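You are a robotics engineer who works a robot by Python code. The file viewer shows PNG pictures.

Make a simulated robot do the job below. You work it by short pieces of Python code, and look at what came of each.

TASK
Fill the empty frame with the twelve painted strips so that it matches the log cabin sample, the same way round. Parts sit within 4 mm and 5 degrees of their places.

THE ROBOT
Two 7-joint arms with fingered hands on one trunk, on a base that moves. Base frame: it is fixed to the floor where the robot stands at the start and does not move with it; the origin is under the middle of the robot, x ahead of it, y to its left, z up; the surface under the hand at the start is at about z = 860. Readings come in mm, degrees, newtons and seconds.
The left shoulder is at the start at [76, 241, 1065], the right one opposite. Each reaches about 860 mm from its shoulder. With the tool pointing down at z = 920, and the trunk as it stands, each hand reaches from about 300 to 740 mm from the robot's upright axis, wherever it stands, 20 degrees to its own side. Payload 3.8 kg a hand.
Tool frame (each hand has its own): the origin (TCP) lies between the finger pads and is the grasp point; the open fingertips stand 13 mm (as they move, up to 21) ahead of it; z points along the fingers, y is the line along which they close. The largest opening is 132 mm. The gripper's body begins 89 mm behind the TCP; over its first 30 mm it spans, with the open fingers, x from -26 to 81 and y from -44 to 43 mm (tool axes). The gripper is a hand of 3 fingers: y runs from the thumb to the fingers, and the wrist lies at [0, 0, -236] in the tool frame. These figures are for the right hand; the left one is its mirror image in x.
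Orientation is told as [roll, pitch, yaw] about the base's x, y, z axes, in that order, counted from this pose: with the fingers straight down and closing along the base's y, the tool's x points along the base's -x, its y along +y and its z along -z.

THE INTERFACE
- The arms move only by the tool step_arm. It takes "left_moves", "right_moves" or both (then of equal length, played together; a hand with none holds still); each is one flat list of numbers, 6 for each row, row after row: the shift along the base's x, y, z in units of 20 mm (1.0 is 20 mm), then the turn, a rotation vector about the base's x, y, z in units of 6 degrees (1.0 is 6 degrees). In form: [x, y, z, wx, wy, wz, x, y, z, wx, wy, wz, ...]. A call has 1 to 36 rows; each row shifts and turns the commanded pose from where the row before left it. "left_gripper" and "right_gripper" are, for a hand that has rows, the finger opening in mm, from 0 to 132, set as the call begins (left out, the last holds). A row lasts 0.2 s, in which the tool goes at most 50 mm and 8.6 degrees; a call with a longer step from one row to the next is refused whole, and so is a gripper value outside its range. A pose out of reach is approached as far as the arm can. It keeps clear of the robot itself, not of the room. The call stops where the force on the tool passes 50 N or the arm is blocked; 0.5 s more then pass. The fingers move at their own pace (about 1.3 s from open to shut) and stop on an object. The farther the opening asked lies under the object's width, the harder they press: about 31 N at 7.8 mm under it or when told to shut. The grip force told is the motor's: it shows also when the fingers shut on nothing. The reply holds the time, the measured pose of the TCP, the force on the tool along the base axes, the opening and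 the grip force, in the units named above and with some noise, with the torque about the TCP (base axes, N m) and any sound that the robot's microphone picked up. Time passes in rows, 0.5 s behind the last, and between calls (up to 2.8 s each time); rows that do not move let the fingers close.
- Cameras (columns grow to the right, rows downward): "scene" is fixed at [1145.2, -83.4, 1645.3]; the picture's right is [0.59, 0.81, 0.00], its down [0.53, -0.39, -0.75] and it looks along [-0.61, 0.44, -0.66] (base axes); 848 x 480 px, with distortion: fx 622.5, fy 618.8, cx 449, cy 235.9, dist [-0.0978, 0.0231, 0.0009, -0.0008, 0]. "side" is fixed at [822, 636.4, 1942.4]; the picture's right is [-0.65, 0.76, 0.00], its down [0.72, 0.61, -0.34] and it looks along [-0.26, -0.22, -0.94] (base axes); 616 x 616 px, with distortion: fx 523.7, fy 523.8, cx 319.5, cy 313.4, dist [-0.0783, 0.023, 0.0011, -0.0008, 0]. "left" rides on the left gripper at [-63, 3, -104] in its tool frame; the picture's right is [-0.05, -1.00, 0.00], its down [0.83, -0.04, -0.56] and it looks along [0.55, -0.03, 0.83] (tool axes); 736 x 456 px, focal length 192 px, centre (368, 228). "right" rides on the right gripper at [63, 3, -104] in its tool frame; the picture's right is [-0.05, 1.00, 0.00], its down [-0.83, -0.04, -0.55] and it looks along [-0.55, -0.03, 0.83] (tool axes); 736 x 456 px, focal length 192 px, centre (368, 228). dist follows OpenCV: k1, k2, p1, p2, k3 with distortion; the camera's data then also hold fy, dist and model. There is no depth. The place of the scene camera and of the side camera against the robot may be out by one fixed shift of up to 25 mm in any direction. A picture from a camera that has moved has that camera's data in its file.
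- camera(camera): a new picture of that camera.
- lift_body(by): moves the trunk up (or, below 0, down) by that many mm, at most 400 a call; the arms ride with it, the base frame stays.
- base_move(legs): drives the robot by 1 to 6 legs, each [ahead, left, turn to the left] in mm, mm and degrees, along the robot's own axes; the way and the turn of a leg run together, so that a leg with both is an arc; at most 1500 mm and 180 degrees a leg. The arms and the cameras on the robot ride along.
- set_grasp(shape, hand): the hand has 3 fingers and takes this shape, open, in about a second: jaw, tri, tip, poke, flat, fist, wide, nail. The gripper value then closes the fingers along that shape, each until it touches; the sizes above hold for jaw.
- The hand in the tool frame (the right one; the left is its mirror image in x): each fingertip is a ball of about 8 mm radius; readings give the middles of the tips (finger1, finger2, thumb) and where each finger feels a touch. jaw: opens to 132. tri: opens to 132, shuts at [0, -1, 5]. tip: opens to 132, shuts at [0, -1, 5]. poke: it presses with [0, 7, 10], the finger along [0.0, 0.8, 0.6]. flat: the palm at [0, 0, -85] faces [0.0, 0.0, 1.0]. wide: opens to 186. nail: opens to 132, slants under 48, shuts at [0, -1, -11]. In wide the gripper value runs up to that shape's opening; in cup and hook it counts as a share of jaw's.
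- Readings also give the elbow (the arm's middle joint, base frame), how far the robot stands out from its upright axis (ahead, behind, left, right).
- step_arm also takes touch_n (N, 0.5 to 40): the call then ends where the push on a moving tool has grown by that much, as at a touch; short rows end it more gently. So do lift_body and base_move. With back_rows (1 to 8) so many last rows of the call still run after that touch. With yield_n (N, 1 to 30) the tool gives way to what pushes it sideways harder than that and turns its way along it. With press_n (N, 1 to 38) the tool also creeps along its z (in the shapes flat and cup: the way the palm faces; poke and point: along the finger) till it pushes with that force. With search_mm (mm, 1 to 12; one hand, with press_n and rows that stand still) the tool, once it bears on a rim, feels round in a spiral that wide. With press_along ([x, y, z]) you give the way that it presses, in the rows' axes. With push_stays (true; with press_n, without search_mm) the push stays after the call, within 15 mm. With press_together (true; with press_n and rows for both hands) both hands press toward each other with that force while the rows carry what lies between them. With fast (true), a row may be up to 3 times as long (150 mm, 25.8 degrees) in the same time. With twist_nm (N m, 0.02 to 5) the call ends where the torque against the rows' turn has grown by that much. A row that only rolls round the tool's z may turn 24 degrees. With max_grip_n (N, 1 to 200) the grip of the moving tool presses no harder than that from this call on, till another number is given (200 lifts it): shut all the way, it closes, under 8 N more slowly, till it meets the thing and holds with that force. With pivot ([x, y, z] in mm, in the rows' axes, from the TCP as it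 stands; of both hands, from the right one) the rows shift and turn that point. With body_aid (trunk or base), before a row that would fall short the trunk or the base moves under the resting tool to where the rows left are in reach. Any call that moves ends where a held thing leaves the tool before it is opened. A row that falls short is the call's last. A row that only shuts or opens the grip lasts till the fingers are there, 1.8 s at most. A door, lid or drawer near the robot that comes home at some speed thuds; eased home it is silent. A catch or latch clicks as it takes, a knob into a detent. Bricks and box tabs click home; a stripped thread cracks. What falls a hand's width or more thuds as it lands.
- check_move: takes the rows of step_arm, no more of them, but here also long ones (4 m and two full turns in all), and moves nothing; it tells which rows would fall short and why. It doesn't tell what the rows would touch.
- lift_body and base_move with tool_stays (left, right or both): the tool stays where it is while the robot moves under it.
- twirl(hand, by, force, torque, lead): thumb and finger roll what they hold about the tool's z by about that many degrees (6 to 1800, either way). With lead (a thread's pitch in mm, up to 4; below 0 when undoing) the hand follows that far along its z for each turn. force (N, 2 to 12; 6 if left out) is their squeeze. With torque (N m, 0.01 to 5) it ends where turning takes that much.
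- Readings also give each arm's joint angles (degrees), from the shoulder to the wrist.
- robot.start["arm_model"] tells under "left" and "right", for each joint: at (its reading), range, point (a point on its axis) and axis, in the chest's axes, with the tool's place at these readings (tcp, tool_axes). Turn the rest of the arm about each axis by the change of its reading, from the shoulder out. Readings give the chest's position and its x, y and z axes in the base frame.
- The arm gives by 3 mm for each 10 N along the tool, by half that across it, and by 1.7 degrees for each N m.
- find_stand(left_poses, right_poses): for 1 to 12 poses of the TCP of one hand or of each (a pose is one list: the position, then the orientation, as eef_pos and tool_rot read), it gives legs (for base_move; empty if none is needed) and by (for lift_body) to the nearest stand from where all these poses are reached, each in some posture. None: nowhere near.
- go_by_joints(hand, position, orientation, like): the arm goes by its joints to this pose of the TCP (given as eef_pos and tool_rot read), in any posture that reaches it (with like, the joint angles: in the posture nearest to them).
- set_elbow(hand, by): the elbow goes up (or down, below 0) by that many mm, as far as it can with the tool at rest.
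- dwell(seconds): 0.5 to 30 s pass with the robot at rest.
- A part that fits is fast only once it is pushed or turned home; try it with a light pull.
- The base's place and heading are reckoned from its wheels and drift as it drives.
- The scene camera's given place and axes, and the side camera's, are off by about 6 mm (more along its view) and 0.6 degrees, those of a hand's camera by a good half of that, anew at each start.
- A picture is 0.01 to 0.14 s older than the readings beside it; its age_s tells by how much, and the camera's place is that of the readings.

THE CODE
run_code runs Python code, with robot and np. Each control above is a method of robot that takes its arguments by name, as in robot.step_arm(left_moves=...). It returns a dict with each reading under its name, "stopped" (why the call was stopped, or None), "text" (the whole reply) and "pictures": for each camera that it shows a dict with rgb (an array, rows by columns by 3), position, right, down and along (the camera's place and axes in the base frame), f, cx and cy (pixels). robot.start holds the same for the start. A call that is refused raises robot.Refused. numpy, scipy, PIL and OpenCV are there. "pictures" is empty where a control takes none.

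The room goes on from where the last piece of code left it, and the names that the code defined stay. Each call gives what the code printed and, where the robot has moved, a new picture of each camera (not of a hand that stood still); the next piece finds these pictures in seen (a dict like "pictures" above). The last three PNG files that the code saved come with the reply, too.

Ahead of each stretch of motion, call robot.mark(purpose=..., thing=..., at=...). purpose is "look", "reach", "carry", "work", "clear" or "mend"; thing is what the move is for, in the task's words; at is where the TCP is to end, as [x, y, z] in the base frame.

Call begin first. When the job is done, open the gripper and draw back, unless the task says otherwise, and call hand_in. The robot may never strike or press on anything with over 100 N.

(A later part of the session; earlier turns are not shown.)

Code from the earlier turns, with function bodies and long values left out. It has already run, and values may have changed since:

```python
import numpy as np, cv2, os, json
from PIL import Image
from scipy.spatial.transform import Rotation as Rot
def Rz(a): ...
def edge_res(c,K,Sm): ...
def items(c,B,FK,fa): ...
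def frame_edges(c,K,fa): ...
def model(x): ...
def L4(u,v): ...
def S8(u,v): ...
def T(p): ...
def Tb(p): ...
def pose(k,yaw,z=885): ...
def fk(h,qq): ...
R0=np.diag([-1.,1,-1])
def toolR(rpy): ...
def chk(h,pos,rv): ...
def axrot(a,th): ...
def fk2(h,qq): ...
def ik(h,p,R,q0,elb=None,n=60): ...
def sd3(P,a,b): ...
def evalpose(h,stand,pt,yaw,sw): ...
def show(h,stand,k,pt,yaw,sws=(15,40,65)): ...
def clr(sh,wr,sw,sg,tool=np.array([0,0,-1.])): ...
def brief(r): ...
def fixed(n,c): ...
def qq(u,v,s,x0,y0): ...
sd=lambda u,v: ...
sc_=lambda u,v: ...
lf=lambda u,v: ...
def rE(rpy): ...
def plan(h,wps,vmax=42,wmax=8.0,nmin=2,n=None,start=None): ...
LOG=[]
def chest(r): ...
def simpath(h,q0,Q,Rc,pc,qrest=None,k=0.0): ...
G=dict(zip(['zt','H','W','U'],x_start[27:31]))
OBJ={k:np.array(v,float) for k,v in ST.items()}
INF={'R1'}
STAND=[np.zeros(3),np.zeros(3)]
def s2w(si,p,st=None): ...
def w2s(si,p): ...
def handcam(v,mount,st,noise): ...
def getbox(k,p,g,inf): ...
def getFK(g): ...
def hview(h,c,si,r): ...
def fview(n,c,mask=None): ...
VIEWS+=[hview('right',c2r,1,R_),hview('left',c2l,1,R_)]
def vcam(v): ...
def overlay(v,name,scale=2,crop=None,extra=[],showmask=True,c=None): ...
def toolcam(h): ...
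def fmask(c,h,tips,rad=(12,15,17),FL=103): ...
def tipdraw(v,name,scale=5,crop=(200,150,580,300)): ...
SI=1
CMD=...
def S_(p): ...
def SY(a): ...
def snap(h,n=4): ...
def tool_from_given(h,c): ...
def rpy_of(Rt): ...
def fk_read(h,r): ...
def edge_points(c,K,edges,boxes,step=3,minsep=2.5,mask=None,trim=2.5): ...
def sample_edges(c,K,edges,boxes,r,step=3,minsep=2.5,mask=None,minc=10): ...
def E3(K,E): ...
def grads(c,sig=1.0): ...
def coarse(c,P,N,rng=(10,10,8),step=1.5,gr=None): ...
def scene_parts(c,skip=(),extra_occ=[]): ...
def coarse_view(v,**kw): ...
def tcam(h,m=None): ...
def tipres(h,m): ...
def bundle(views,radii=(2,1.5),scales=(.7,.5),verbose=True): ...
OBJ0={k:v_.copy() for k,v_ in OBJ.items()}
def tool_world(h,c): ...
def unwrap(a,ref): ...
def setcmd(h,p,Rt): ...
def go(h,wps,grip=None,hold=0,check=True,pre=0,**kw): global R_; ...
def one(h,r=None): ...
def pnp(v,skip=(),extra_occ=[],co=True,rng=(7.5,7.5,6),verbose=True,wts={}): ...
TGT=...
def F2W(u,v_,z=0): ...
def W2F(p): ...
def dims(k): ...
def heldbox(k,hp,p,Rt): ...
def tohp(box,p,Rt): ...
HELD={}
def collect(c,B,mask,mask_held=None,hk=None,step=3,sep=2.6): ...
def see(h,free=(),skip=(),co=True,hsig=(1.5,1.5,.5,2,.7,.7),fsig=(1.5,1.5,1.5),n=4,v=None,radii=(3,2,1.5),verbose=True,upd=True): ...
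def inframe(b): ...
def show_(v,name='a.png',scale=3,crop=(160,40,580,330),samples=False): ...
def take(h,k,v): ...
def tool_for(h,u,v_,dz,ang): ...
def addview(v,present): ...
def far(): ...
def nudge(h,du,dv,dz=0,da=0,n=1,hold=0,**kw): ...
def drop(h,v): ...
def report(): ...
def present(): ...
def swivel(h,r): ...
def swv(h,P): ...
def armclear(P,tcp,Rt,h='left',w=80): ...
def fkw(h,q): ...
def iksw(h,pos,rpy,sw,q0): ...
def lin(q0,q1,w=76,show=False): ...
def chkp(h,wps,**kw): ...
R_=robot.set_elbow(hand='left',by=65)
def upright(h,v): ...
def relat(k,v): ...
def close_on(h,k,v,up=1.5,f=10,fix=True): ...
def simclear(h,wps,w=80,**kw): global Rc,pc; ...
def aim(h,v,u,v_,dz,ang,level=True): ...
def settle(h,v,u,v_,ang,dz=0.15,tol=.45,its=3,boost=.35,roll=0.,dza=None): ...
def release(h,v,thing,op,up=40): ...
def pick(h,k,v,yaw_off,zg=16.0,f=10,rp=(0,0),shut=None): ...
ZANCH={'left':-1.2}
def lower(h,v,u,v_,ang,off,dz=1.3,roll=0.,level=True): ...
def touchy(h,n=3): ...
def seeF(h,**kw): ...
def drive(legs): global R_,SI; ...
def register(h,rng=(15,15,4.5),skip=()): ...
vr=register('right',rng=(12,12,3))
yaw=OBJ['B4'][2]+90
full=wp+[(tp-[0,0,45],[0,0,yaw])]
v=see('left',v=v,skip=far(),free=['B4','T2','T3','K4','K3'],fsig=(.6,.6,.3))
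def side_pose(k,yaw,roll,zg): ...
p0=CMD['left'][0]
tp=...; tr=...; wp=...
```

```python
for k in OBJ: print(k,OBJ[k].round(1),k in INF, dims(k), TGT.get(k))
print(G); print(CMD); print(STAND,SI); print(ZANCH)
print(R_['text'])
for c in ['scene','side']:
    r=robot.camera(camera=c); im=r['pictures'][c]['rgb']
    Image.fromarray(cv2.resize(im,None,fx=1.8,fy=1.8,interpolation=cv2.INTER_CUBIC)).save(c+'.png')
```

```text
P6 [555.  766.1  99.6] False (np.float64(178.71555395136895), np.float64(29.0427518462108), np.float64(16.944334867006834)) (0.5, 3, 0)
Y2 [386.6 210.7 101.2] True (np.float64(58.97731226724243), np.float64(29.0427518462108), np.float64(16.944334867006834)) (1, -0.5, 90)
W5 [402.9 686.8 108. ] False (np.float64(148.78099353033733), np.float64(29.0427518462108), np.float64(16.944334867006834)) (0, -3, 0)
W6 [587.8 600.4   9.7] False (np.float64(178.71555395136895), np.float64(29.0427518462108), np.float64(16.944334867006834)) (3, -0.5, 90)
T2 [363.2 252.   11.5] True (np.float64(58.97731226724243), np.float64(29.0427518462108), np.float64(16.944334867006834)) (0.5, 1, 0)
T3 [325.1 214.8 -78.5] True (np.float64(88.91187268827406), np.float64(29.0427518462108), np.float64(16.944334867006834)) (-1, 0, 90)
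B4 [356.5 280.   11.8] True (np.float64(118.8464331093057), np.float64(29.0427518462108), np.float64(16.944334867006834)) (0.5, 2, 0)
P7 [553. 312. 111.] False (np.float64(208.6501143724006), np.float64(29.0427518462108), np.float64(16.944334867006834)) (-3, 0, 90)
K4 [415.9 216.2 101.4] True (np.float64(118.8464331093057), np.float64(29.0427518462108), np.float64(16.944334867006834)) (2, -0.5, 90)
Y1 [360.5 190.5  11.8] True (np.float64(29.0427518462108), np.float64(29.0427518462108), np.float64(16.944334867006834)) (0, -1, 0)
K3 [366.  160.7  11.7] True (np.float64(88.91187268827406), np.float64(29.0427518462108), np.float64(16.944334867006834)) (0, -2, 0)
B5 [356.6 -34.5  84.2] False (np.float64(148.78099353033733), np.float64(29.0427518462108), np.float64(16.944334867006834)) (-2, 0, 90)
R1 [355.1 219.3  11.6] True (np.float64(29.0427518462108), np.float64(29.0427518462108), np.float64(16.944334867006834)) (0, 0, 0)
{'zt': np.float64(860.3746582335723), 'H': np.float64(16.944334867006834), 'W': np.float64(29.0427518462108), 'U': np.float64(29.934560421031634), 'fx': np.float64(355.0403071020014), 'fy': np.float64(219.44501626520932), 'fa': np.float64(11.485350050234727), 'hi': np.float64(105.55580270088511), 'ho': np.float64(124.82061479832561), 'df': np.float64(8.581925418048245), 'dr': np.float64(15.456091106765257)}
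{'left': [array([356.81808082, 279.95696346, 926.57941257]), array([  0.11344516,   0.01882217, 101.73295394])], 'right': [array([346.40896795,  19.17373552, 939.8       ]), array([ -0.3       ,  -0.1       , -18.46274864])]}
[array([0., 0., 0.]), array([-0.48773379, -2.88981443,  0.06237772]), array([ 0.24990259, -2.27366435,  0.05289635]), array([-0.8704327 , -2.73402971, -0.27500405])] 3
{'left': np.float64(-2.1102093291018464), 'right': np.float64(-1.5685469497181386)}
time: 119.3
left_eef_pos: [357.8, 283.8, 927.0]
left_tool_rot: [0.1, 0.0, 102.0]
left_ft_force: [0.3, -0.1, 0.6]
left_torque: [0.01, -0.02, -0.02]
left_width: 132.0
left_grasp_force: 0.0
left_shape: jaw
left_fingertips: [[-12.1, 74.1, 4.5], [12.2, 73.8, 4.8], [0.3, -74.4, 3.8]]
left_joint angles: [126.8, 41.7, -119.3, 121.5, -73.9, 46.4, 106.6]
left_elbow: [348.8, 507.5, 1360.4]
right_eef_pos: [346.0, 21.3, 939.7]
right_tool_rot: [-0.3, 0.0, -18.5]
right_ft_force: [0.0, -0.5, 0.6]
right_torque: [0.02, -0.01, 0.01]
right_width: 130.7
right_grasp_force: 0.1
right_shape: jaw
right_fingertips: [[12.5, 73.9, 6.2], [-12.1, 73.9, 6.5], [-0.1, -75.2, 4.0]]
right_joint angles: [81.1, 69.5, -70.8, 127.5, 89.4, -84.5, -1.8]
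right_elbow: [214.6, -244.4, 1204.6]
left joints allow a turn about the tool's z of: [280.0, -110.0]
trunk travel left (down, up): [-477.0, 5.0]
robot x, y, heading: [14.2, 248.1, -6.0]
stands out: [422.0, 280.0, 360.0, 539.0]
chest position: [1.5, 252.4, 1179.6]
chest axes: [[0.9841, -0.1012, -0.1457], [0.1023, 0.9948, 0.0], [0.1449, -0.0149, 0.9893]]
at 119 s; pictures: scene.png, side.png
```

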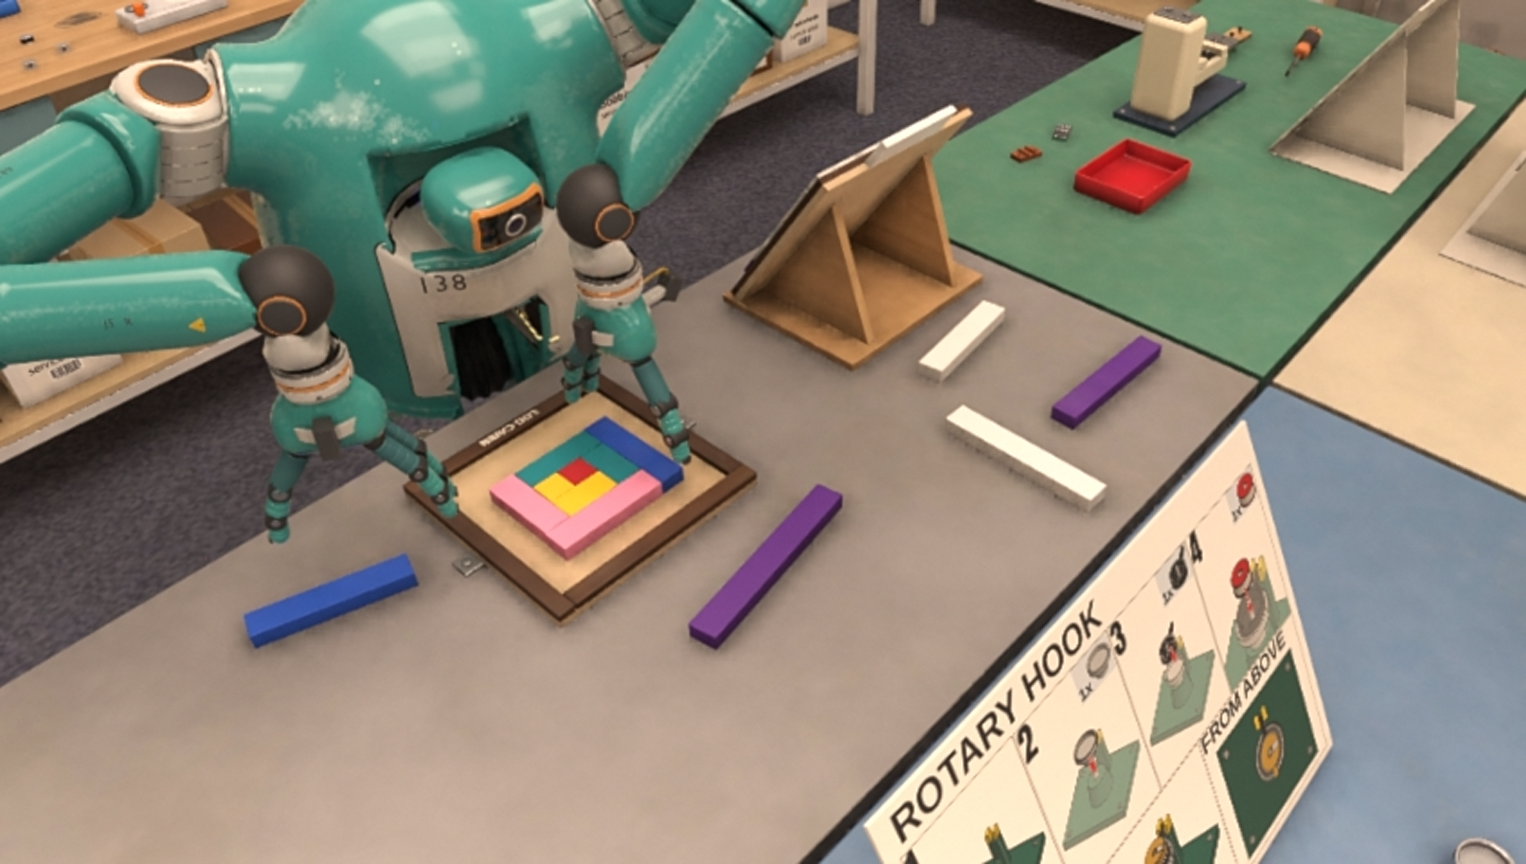

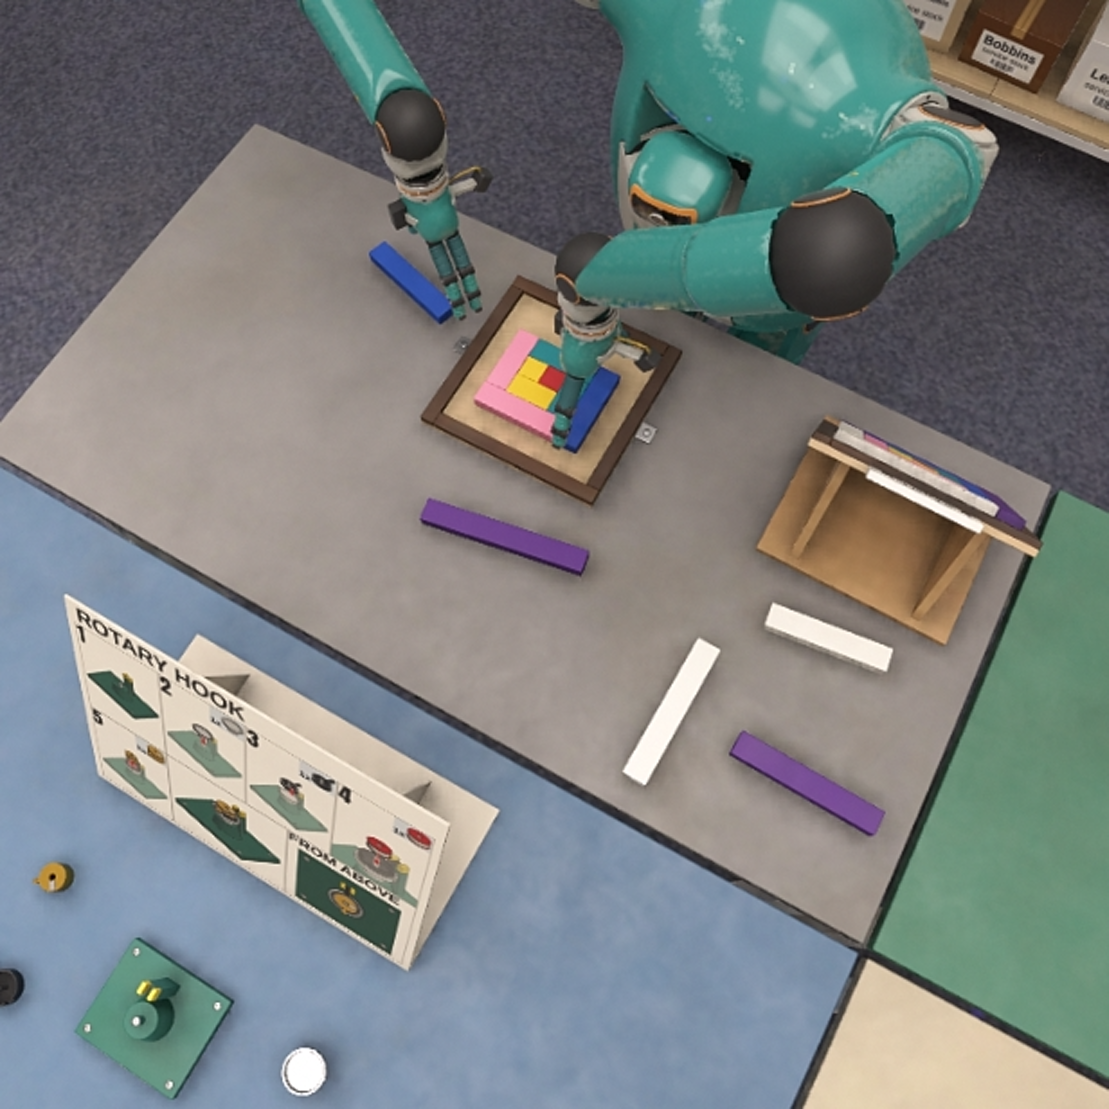

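```python
tp,tr=side_pose('W5',OBJ['W5'][2],7,19)
print(tp,tr)
wl=[(Tb([545,390,965]),[3.5,0,104]),(tp+Tb([12,-45,62]),tr),(tp+[0,0,42],tr)]
print(chkp('left',wl)); simclear('left',wl); simclear('left',wl+[(tp,tr)])
# fingertip readings against opening
seen_=set()
for h,q,r in LOG:
    if h in('left','right'):
        w=r[h+'_width']; key=(h,round(w/3))
        if key not in seen_ and w<80: seen_.add(key); print(h,w,r[h+'_fingertips'],r.get(h+'_touch'),r[h+'_grasp_force'])
v=see('right',free=['B5']); upright('right',v); print(OBJ['B5']); show_(v,'a.png',scale=2,crop=None)
```

```text
[403.43073315 686.96547445 879.34037053] [  7.           0.         108.03087012]
every row is in reach
 sim: min clear [164  56  58  79  86] end q [ 118.  100. -134.  105.  -71.   66.   38.] sw 31.9 err 0.0
 sim: min clear [155  33  58  78  87] end q [ 112.   96. -136.  103.  -70.   58.   37.] sw 38.7 err 0.0
right 44.8 [[12.7, 31.3, 5.4], [-12.8, 30.7, 4.4], [-0.1, -32.3, 3.7]] None 0.0
right 26.9 [[12.3, 22.0, 5.1], [-11.5, 22.2, 5.4], [0.0, -19.7, 3.9]] [[10.8, 15.5, 4.5], [-10.7, 16.2, 5.4], [0.2, -13.1, 4.7]] 9.9
right 25.3 [[11.2, 21.8, 5.2], [-11.5, 21.0, 4.8], [0.2, -21.2, 4.4]] [[11.0, 15.7, 4.5], [-11.6, 14.6, 5.1], [0.7, -13.6, 3.4]] 10.1
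left 71.5 [[-11.2, 43.2, 5.9], [11.9, 43.0, 6.1], [0.2, -44.9, 3.9]] None 0.1
left 74.0 [[-11.9, 45.2, 4.7], [11.5, 44.8, 4.8], [0.1, -46.4, 3.7]] None 0.1
left 54.8 [[-12.5, 35.6, 4.7], [11.4, 35.8, 5.1], [0.2, -36.1, 4.3]] [[-12.2, 29.9, 4.9], [12.2, 30.5, 4.8], [0.4, -29.8, 3.9]] 10.3
 see [ 1.5  1.5 -1.5] 0.91 noise [-0.9 -0.8 -0.4 -0.   0.1 -0.1] {'T3': (86, 0.2), 'B4': (7, 0.16), 'P7': (135, 0.07), 'K4': (45, 0.19), 'K3': (95, 0.23), 'B5': (131, 0.07), 'F': (214, 0.21)}
  tool [343.58  19.92 937.42] [ -0.28  -0.2  -18.54]  minus cmd [-2.83  0.74 -2.38] -0.07
[356.2240552  -34.47079164  84.17444404]
at 119 s; pictures: scene, side, a.png
```

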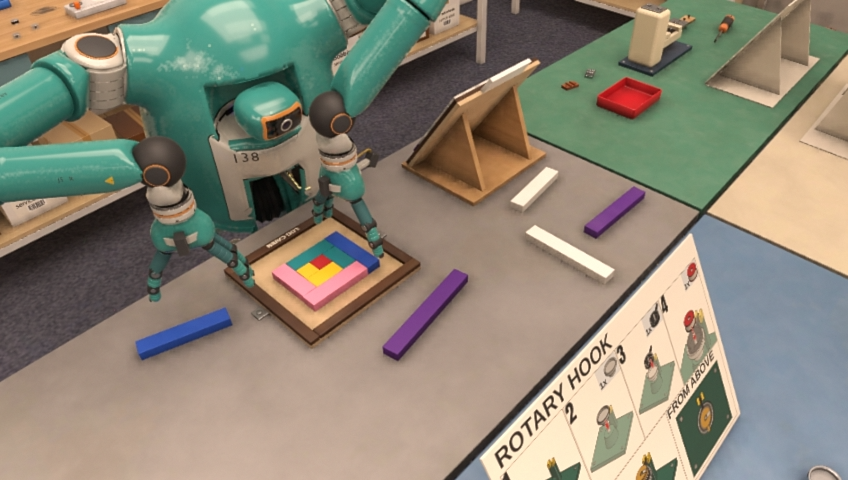

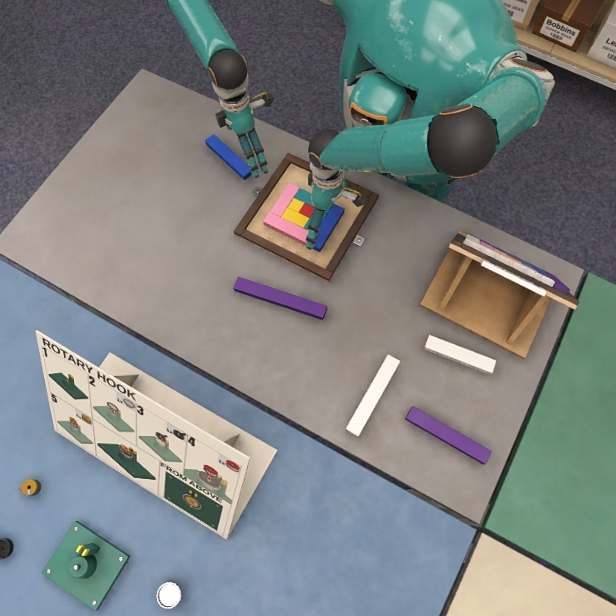

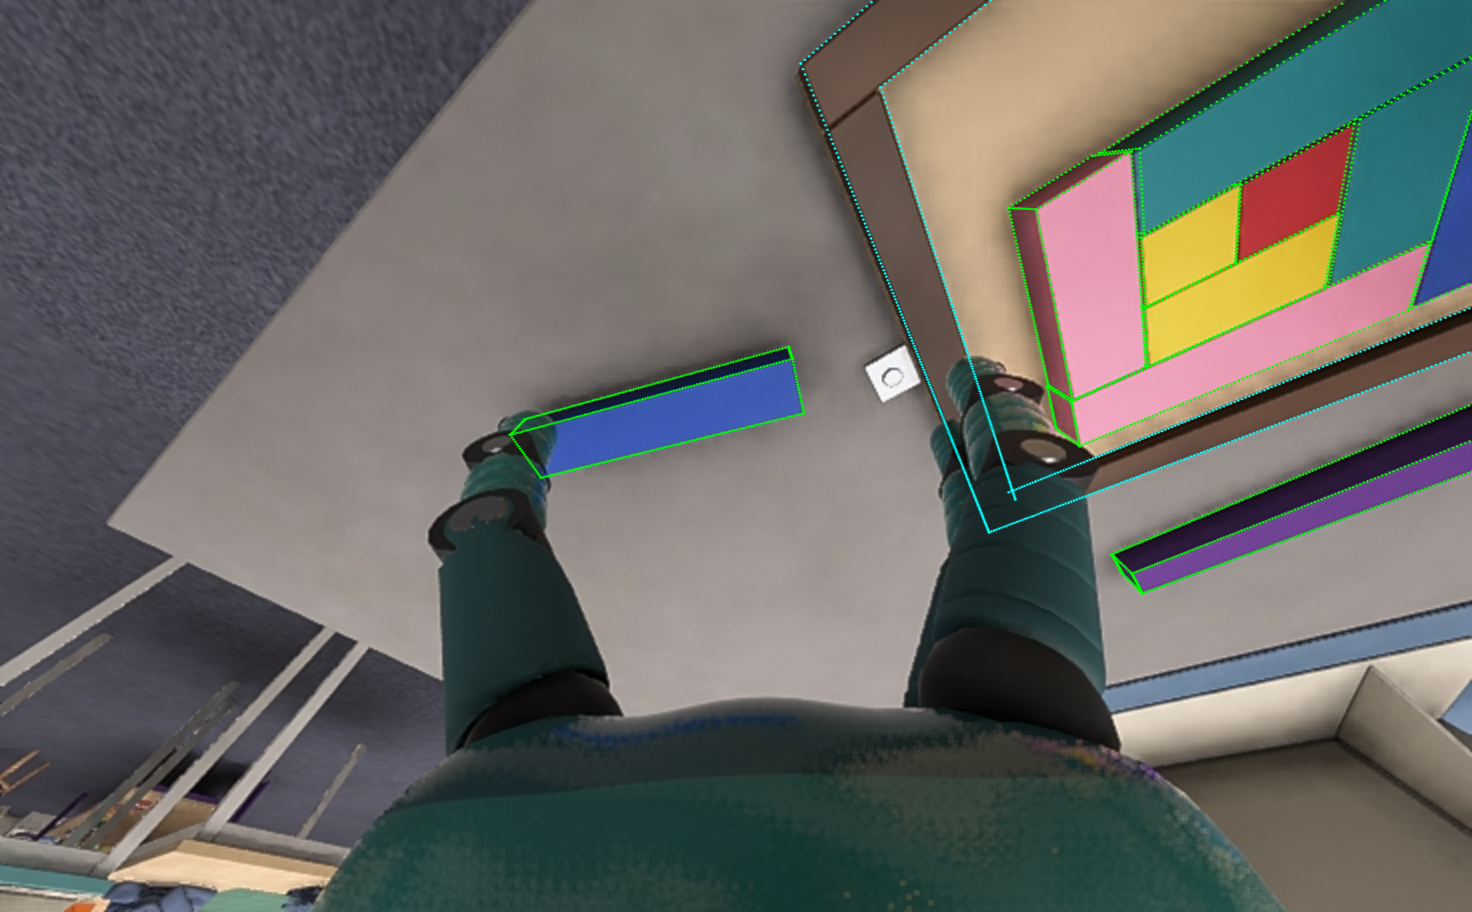

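```python
robot.mark(purpose='reach',thing='short white strip',at=[round(a) for a in S_(tp)])
go('left',wl,grip=46,vmax=40); one('left'); print('swivel',swivel('left',R_))
vl=see('left',free=['W5','W6','P6'],skip=[k for k in OBJ if k not in('W5','W6','P6','P7')]); print(OBJ['W5'],OBJ['W6'],OBJ['P6']); show_(vl,'a.png',scale=2,crop=None)
```

```text
t122.6 left [402.7, 690.7, 920.8] [6.7, 0.2, 108.0] F [0.6, 0.5, -0.3] w 46.9 g 0.0 tips [[-12.2, 31.4, 4.8], [12.3, 30.6, 5.6], [0.2, -31.8, 4.0]] 
     q [107.9, 100.7, -122.8, 104.8, -72.3, 67.1, 38.5] elb [173.7, 776.5, 1286.4] {}
swivel 30.0
 see [-1.5  0.   1.5] 0.93 noise [ 1.1 -0.4  0.7  0.   0.1  0. ] {'P6': (145, 0.09), 'W5': (111, 0.09), 'W6': (50, 0.2)}
  tool [404.47 685.58 920.86] [  6.7    0.17 107.8 ]  minus cmd [ 1.04 -1.39 -0.48] -0.23
[402.83096586 686.83751995 107.98385114] [587.33336193 600.455508     9.80740109] [555.04350982 765.8628827   99.34966617]
at 123 s; pictures: scene, left, side, a.png
```

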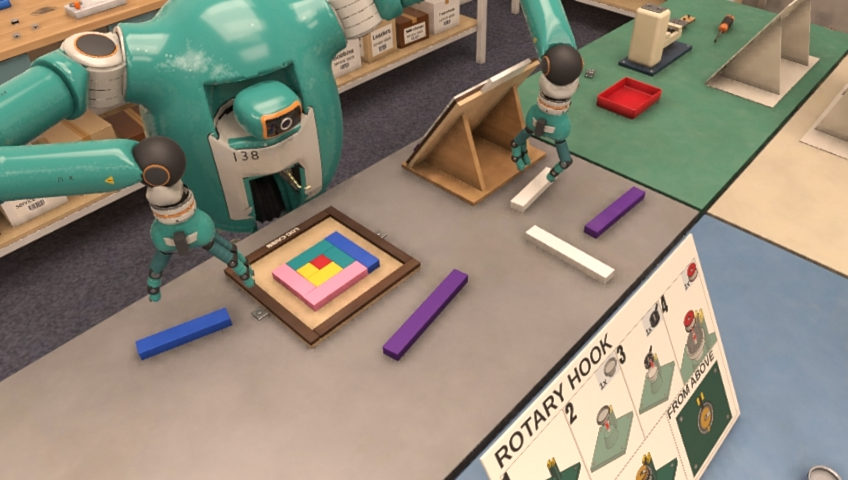

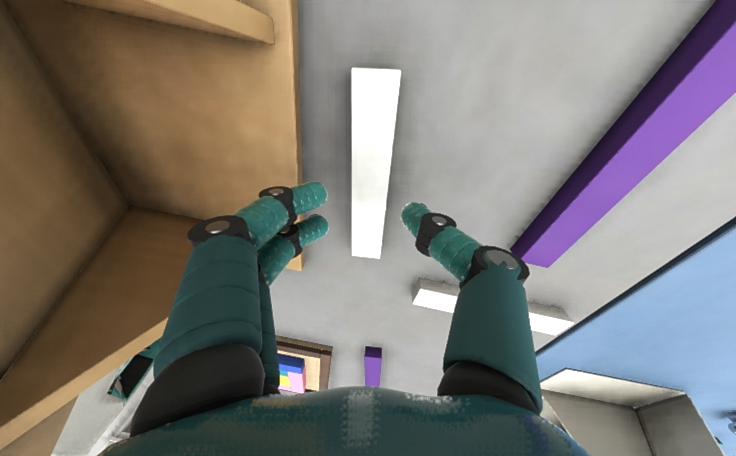

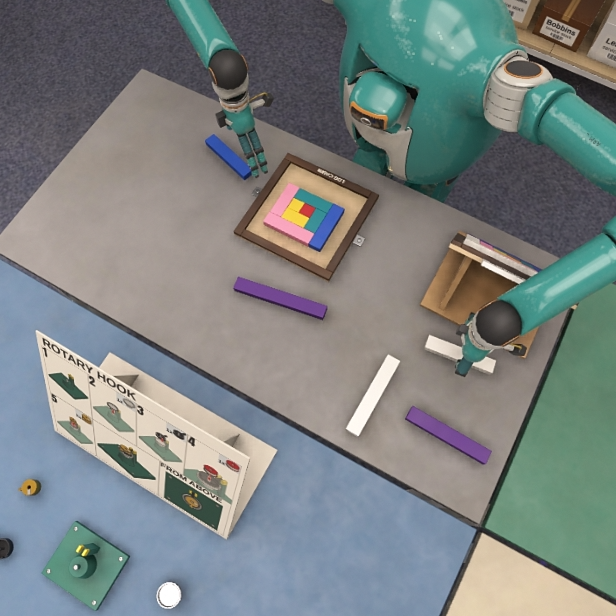

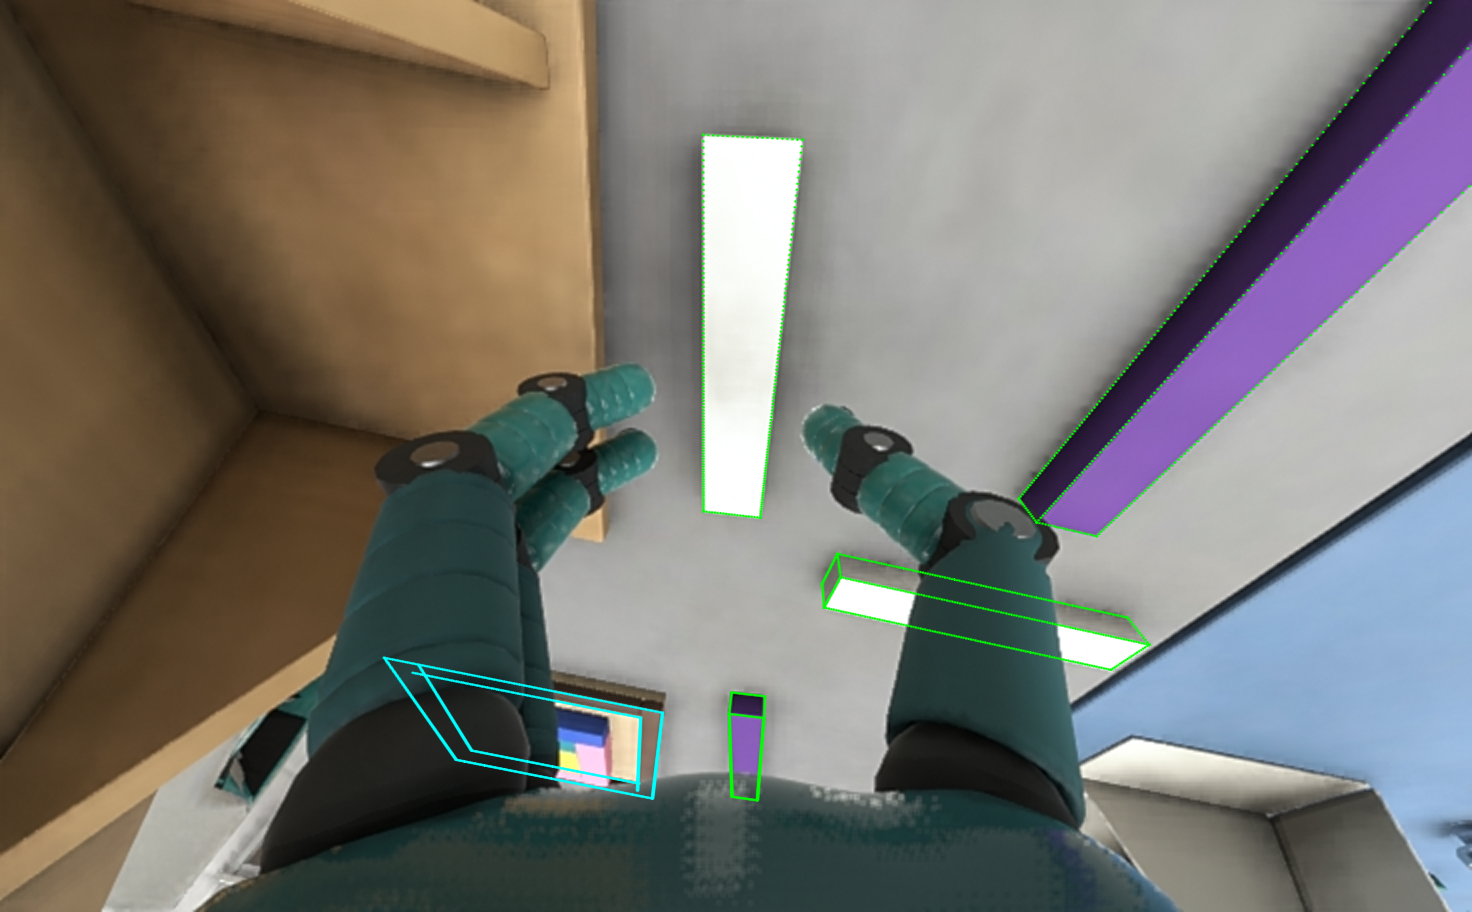

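```python
upright('left',vl)
def tool_for2(h,u,v_,dz,ang,tilt=0.,ref=None):
    k,hp=HELD[h]; Rrel=Rot.from_euler('ZYX',hp[3:6],degrees=True).as_matrix(); ref=CMD[h][1][2] if ref is None else ref
    out=[]
    for a in (0,180):
        Rt=Rz(G['fa']+ang+a)@Rrel.T@R0; e=rpy_of(Rt); e[2]=unwrap(e[2],ref); out.append(e)
    e=min(out,key=lambda e:abs(e[2]-ref)); e=e+[tilt,0,0]; Rt=toolR(e)
    return F2W(u,v_,G['zt']+G['df']+G['H']+dz)-Rt@hp[:3],e
TIPZ={'right':12.4,'left':14.0}   # lowest point of the two fingers below the TCP, tool upright
def tips_low(h,v):
    """height of the fingertips' lowest points over the tops of the strips in the frame"""
    t=np.array([[12,22,TIPZ[h]-8],[-12,22,TIPZ[h]-8],[0,-21,TIPZ[h]-9.2]])
    return ((v['p']+t@v['Rt'].T)[:,2]-8-(G['zt']+G['df']+G['H'])).round(2)
def side_tp(h,k,yaw,roll,depth,pitch=0.):
    """TCP such that the two fingers' middles lie depth under the strip's top and the pinch is centred"""
    Rt=toolR([roll,pitch,yaw]); z=TIPZ[h]-8
    mid=Rt@[0,0,z-.6]; f=Rt@[0,22,z]
    return np.r_[OBJ[k][:2]-mid[:2],G['zt']+G['H']-depth-f[2]],np.array([roll,pitch,yaw])
tpr,trr=side_tp('right','B5',OBJ['B5'][2]-180,3,3.3); print(tpr,trr,tpr[2]-G['zt'])
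wr=[(tpr+[0,0,32],trr)]
print(chkp('right',wr))
pl=F2W(-60,0,G['zt']+G['df']+30)
print(chkp('right',wr+[(tpr,trr),(tpr+[0,0,50],trr),(pl+[-4,0,35],[3,0,-78.4]),(pl,[3,0,-78.4])]))
print(chkp('right',wr+[(tpr,trr),(tpr+[0,0,50],trr),(F2W(-90,0,G['zt']+G['df']+65),[3,0,-78.4]),(F2W(-90,0,G['zt']+G['df']+30),[3,0,-78.4])]))
print(R_['text'])
```

```text
[356.02620566 -34.45060565 877.26157202] [  3.           0.         -95.82555596] 16.88691378258227
every row is in reach
every row is in reach
every row is in reach
time: 122.6
left_eef_pos: [402.7, 690.7, 920.8]
left_tool_rot: [6.7, 0.2, 108.0]
left_ft_force: [0.6, 0.5, -0.3]
left_torque: [-0.02, -0.02, -0.02]
left_width: 46.9
left_grasp_force: 0.0
left_shape: jaw
left_fingertips: [[-12.2, 31.4, 4.8], [12.3, 30.6, 5.6], [0.2, -31.8, 4.0]]
left_joint angles: [107.9, 100.7, -122.8, 104.8, -72.3, 67.1, 38.5]
left_elbow: [173.7, 776.5, 1286.4]
right_eef_pos: [345.9, 21.3, 939.9]
right_tool_rot: [-0.3, -0.1, -18.5]
right_ft_force: [0.3, 0.1, -0.3]
right_torque: [0.0, 0.03, 0.03]
right_width: 130.7
right_grasp_force: 0.1
right_shape: jaw
right_fingertips: [[12.5, 73.9, 6.2], [-12.1, 73.9, 6.5], [-0.1, -75.2, 4.0]]
right_joint angles: [80.7, 69.1, -71.2, 127.0, 89.2, -84.3, -2.1]
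right_elbow: [214.4, -244.4, 1208.4]
left joints allow a turn about the tool's z of: [210.0, -130.0]
trunk travel left (down, up): [-477.0, 5.0]
robot x, y, heading: [14.2, 248.1, -6.0]
stands out: [414.0, 280.0, 607.0, 538.0]
chest position: [-0.5, 253.8, 1182.1]
chest axes: [[0.9856, -0.1014, -0.1355], [0.1023, 0.9948, 0.0], [0.1348, -0.0139, 0.9908]]
at 123 s; pictures: scene, side
```

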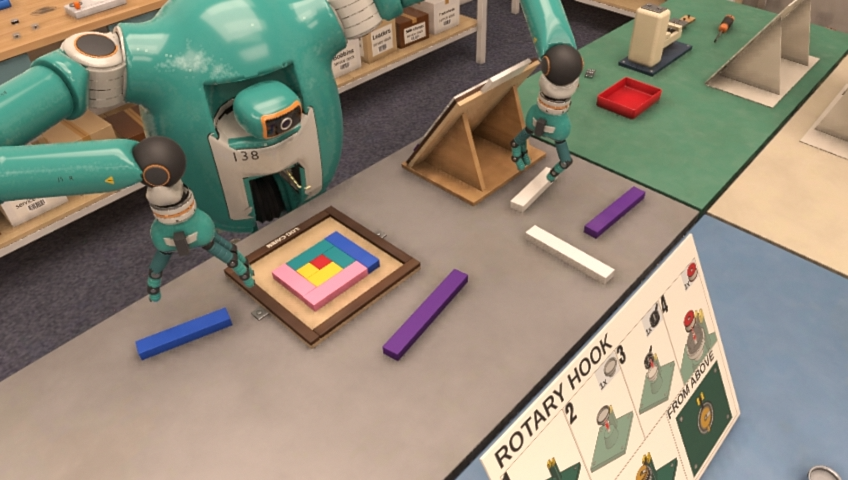

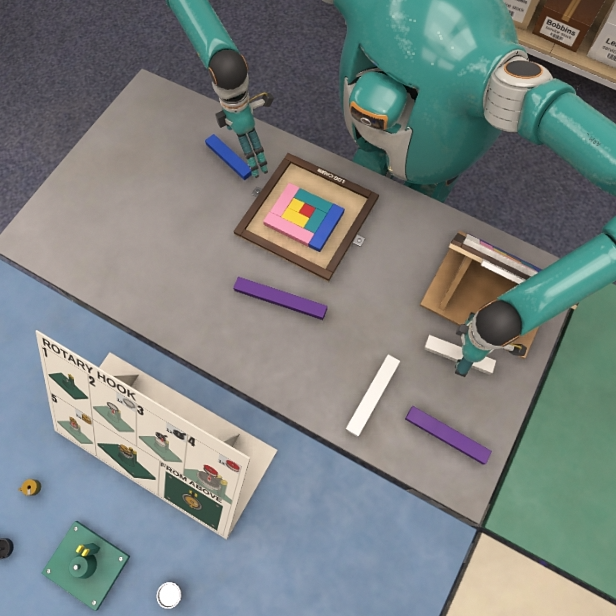

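```python
robot.mark(purpose='reach',thing='long blue strip',at=[round(a) for a in S_(tpr)])
go('right',wr,grip=44,vmax=30); one('right')
v=see('right',free=['B5']); print(OBJ['B5'],relat('B5',v)); show_(v,'a.png',scale=2,crop=None)
```

```text
t125.3 right [358.5, -33.4, 910.7] [3.0, 0.4, -95.6] F [-0.6, 0.0, 0.3] w 43.8 g 0.2 tips [[12.1, 29.7, 4.8], [-12.0, 28.8, 5.4], [0.7, -31.3, 3.9]] 
     q [73.9, 77.0, -70.6, 126.0, 83.8, -78.4, 66.1] elb [176.9, -270.3, 1197.3] {}
 see [1.5 0.  0. ] 0.85 noise [-0.4  1.1 -0.5  0.   0.  -0. ] {'B5': (111, 0.19), 'F': (34, 0.21)}
  tool [356.77 -35.69 909.91] [  3.07   0.38 -95.94]  minus cmd [ 0.74 -1.24  0.65] -0.11
[356.76032475 -34.91372757  83.95037163] [  0.56  -1.84  32.54 179.91   0.39   3.07]
at 125 s; pictures: scene, right, side, a.png
```

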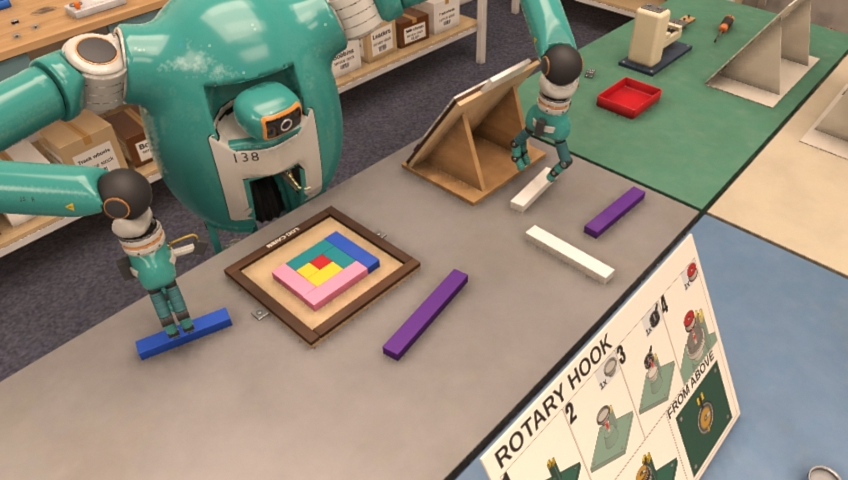

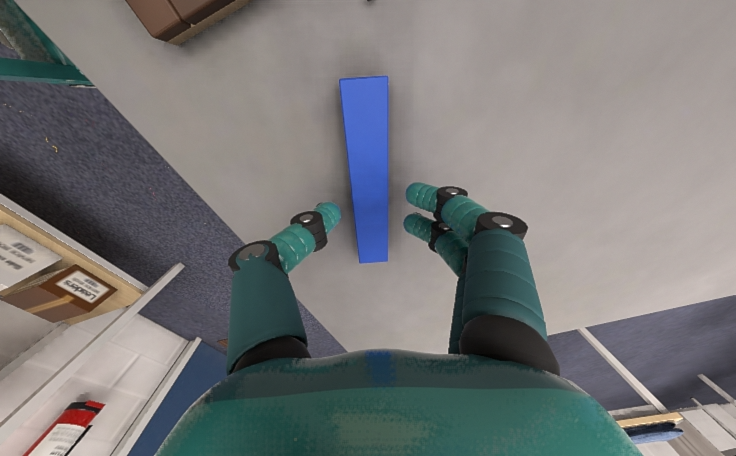

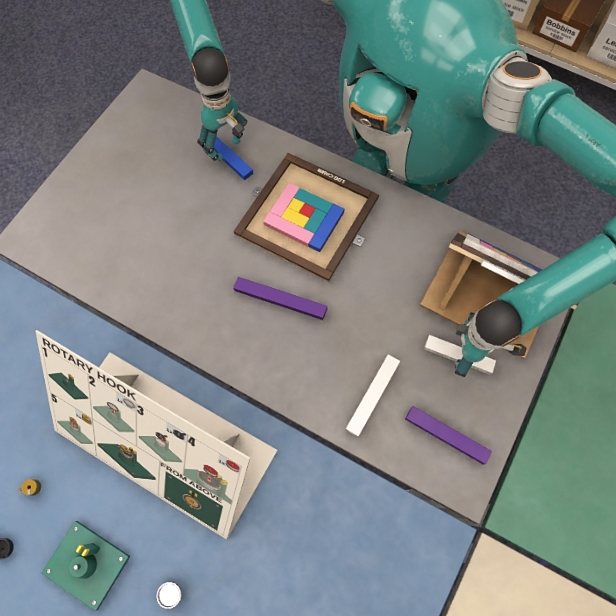

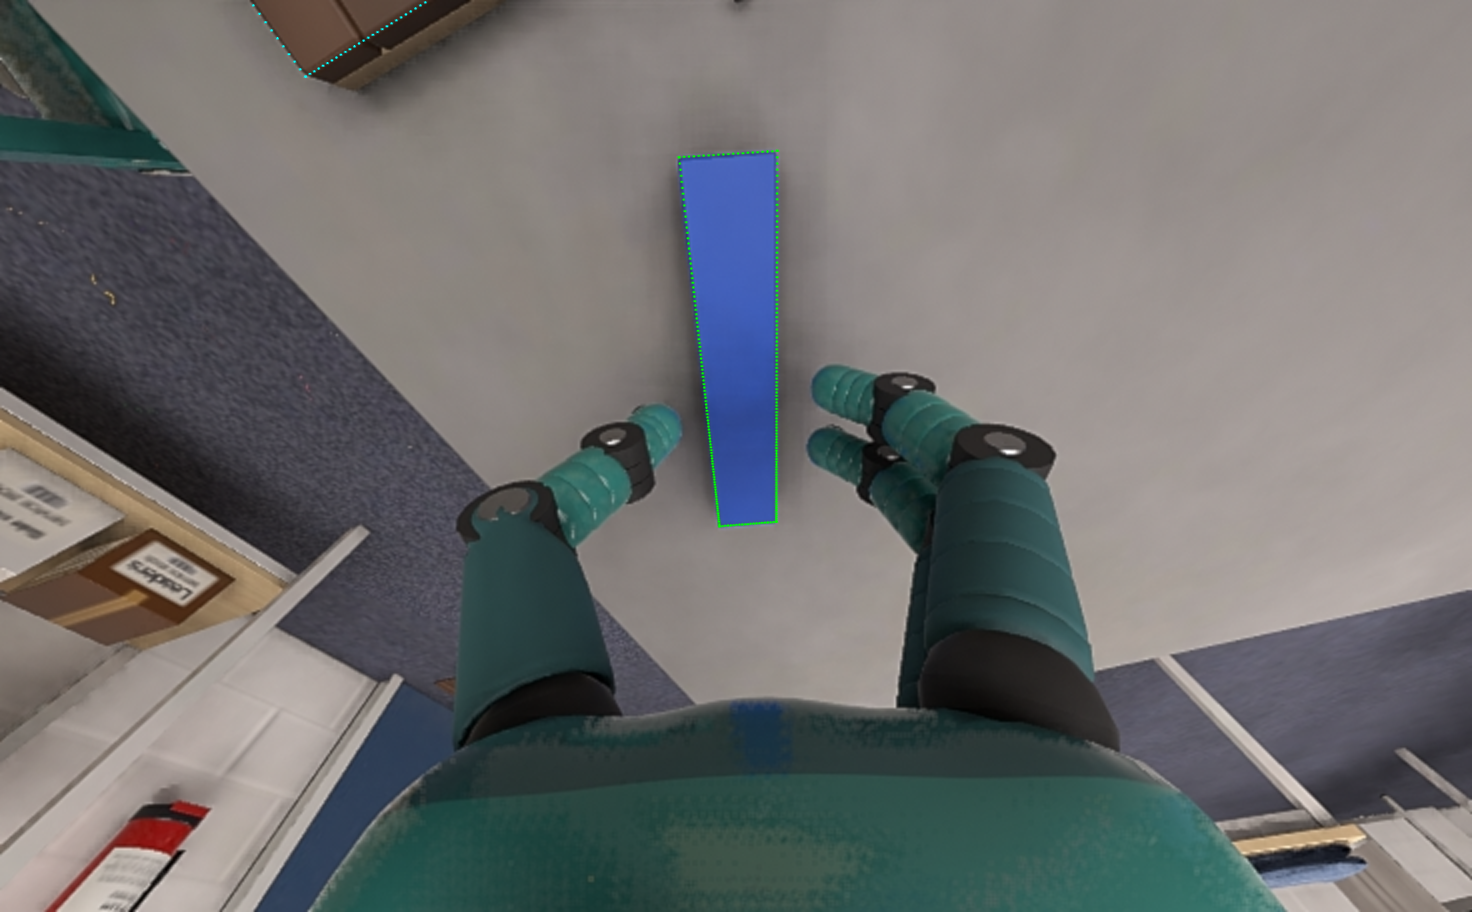

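```python
RANCH={}
def depth_of(h,w):
    z=TIPZ[h]-8; t=np.array([[12,22,z],[-12,22,z],[0,-21,z-1.2]])
    return (G['zt']+G['H']-(w['p']+t@w['Rt'].T)[:,2]).round(2)
def sdown(h,k,v,yaw_off,roll,depth,pitch=0.):
    upright(h,v); yaw=unwrap(OBJ[k][2]+yaw_off,CMD[h][1][2]); tp,tr=side_tp(h,k,yaw,roll,depth,pitch)
    go(h,[(tp,tr)],vmax=12)
    w=see(h,free=[k]); print(k,'in tool',relat(k,w),'depth of tips',depth_of(h,w)); return w
def sgrip(h,k,w,depth,f=7):
    upright(h,w); dz=depth_of(h,w)[:2].mean()-depth
    if abs(dz)>.9: go(h,[(CMD[h][0]+[0,0,dz],CMD[h][1])],n=1,hold=2,grip=15,max_grip_n=f,check=False)
    else: go(h,[],hold=3,grip=15,max_grip_n=f)
    one(h)
    w=see(h,free=[k]); take(h,k,w); ZANCH[h]=HELD[h][1][2]; RANCH[h]=HELD[h][1][5]
    print('held',HELD[h][1].round(2),'depth of tips',depth_of(h,w),'touch y',touchy(h,1)); return w
w=sdown('right','B5',v,-180,3,3.3)
w=sgrip('right','B5',w,3.3); show_(w,'a.png')
```

```text
see [0. 0. 0.] 0.89 noise [0.3 0.8 0.1 0.  0.  0. ] {'B5': (118, 0.22), 'F': (13, 0.14)}
  tool [357.04 -34.54 877.37] [  2.71  -0.01 -95.75]  minus cmd [0.48 0.35 0.1 ] 0.3
B5 in tool [ -0.53   0.18   0.05 179.68   0.     2.71] depth of tips [3.31 3.3  4.14]
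t127.8 right [358.8, -30.1, 876.1] [2.7, -0.1, -95.5] F [-0.1, 0.3, -0.6] w 25.5 g 7.1 tips [[12.4, 21.0, 5.2], [-11.8, 21.1, 4.9], [-0.1, -21.4, 3.9]] 
     q [70.8, 74.4, -72.6, 124.6, 79.1, -76.7, 66.8] elb [179.3, -267.7, 1180.7] {'right_touch': [[12.3, 14.9, 5.0], [-12.1, 15.0, 4.9], [-0.2, -15.4, 3.4]]}
 see [0. 0. 0.] 0.81 noise [ 0.4  0.9  0.1  0.   0.  -0. ] {'B5': (118, 0.18), 'F': (13, 0.14)}
  tool [356.95 -34.54 877.04] [  2.7   -0.01 -95.73]  minus cmd [-0.09  0.   -0.32] 0.02
held [ -0.63   0.05  -0.27 179.63   0.01   2.7 ] depth of tips [3.63 3.63 4.46] touch y -0.22500000000000053
at 128 s; pictures: scene, right, side, a.png
```

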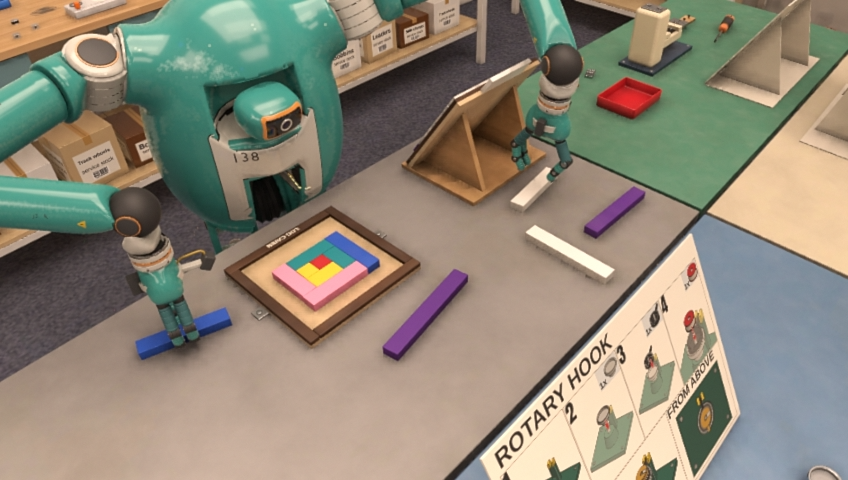

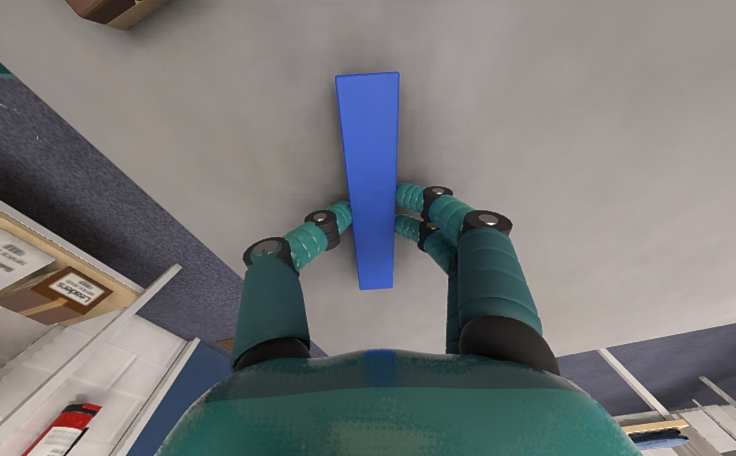

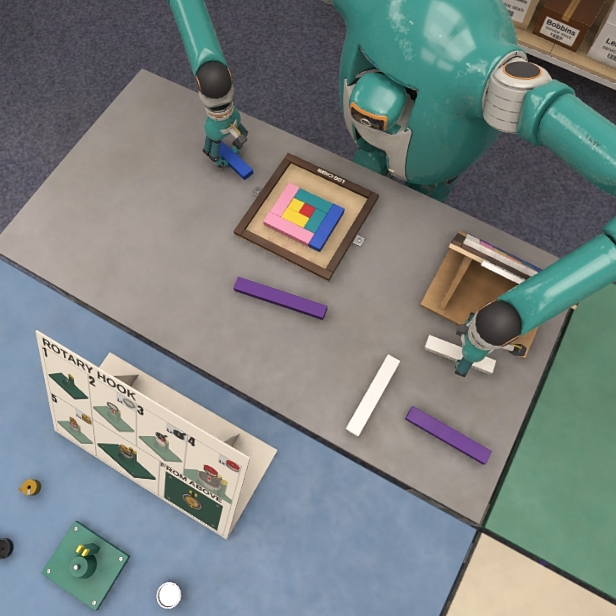

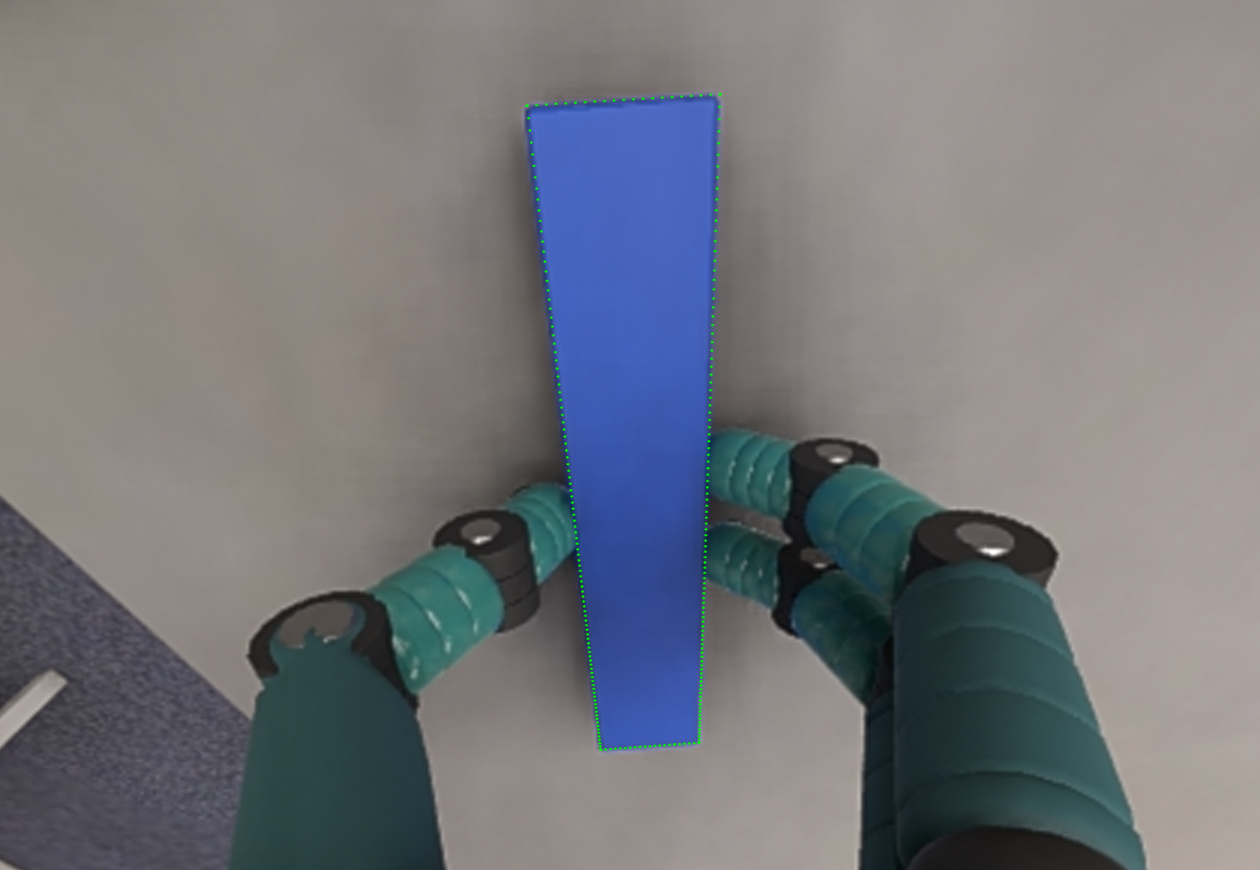

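```python
def seeS(h,**kw):
    kw.setdefault('hsig',(1,.4,.3,1.5,.6,.3))
    return seeF(h,roll=RANCH[h],**kw)
upright('right',w)
tp,tr=tool_for2('right',-63.5,0,26,90); print(tp,tr)
p0=CMD['right'][0].copy(); r0=CMD['right'][1].copy()
wps=[(p0+[0,0,25],r0),(p0*.8+tp*.2+[0,0,45],r0*.8+tr*.2),(np.r_[(p0*.12+tp*.88)[:2],tp[2]+14],r0*.1+tr*.9),(tp,tr)]
robot.mark(purpose='carry',thing='long blue strip',at=[round(a) for a in S_(tool_for2('right',-59.6,0,12,90)[0])])
go('right',wps,vmax=28); one('right')
v=seeS('right'); print(tips_low('right',v)); show_(v,'a.png',crop=(120,0,620,330))
```

```text
[292.64170562 207.41144186 911.62534499] [  2.70384942  -0.01001569 -78.14899701]
t130.9 right [293.1, 209.9, 912.2] [2.9, -0.5, -78.0] F [0.0, -0.6, -0.3] w 25.4 g 6.7 tips [[12.4, 21.0, 5.2], [-11.8, 21.1, 4.9], [0.0, -21.8, 3.8]] 
     q [86.8, 34.0, -75.2, 127.0, 79.2, -90.2, 92.3] elb [327.5, -85.4, 1156.1] {'right_touch': [[11.6, 15.4, 5.3], [-11.7, 14.8, 5.0], [0.3, -15.6, 3.6]]}
 see [0. 0. 0.] 0.89 noise [ 0.7  0.6 -0.1  0.  -0.1  0. ] {'T3': (1, 1.57), 'B4': (66, 0.52), 'K4': (38, 0.27), 'K3': (4, 0.19), 'B5': (79, 0.11), 'F': (256, 0.23)}
  tool [292.07 208.59 912.17] [  2.91  -0.47 -78.32]  minus cmd [-0.57  1.18  0.54] -0.17
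  held [ -0.57  -0.42  -0.2  179.9    0.44   2.71] | in frame [-64.3    1.33  26.45   0.07   0.91  -0.2 ]
[14.89 15.09 14.  ]
at 131 s; pictures: scene, right, side, a.png
```

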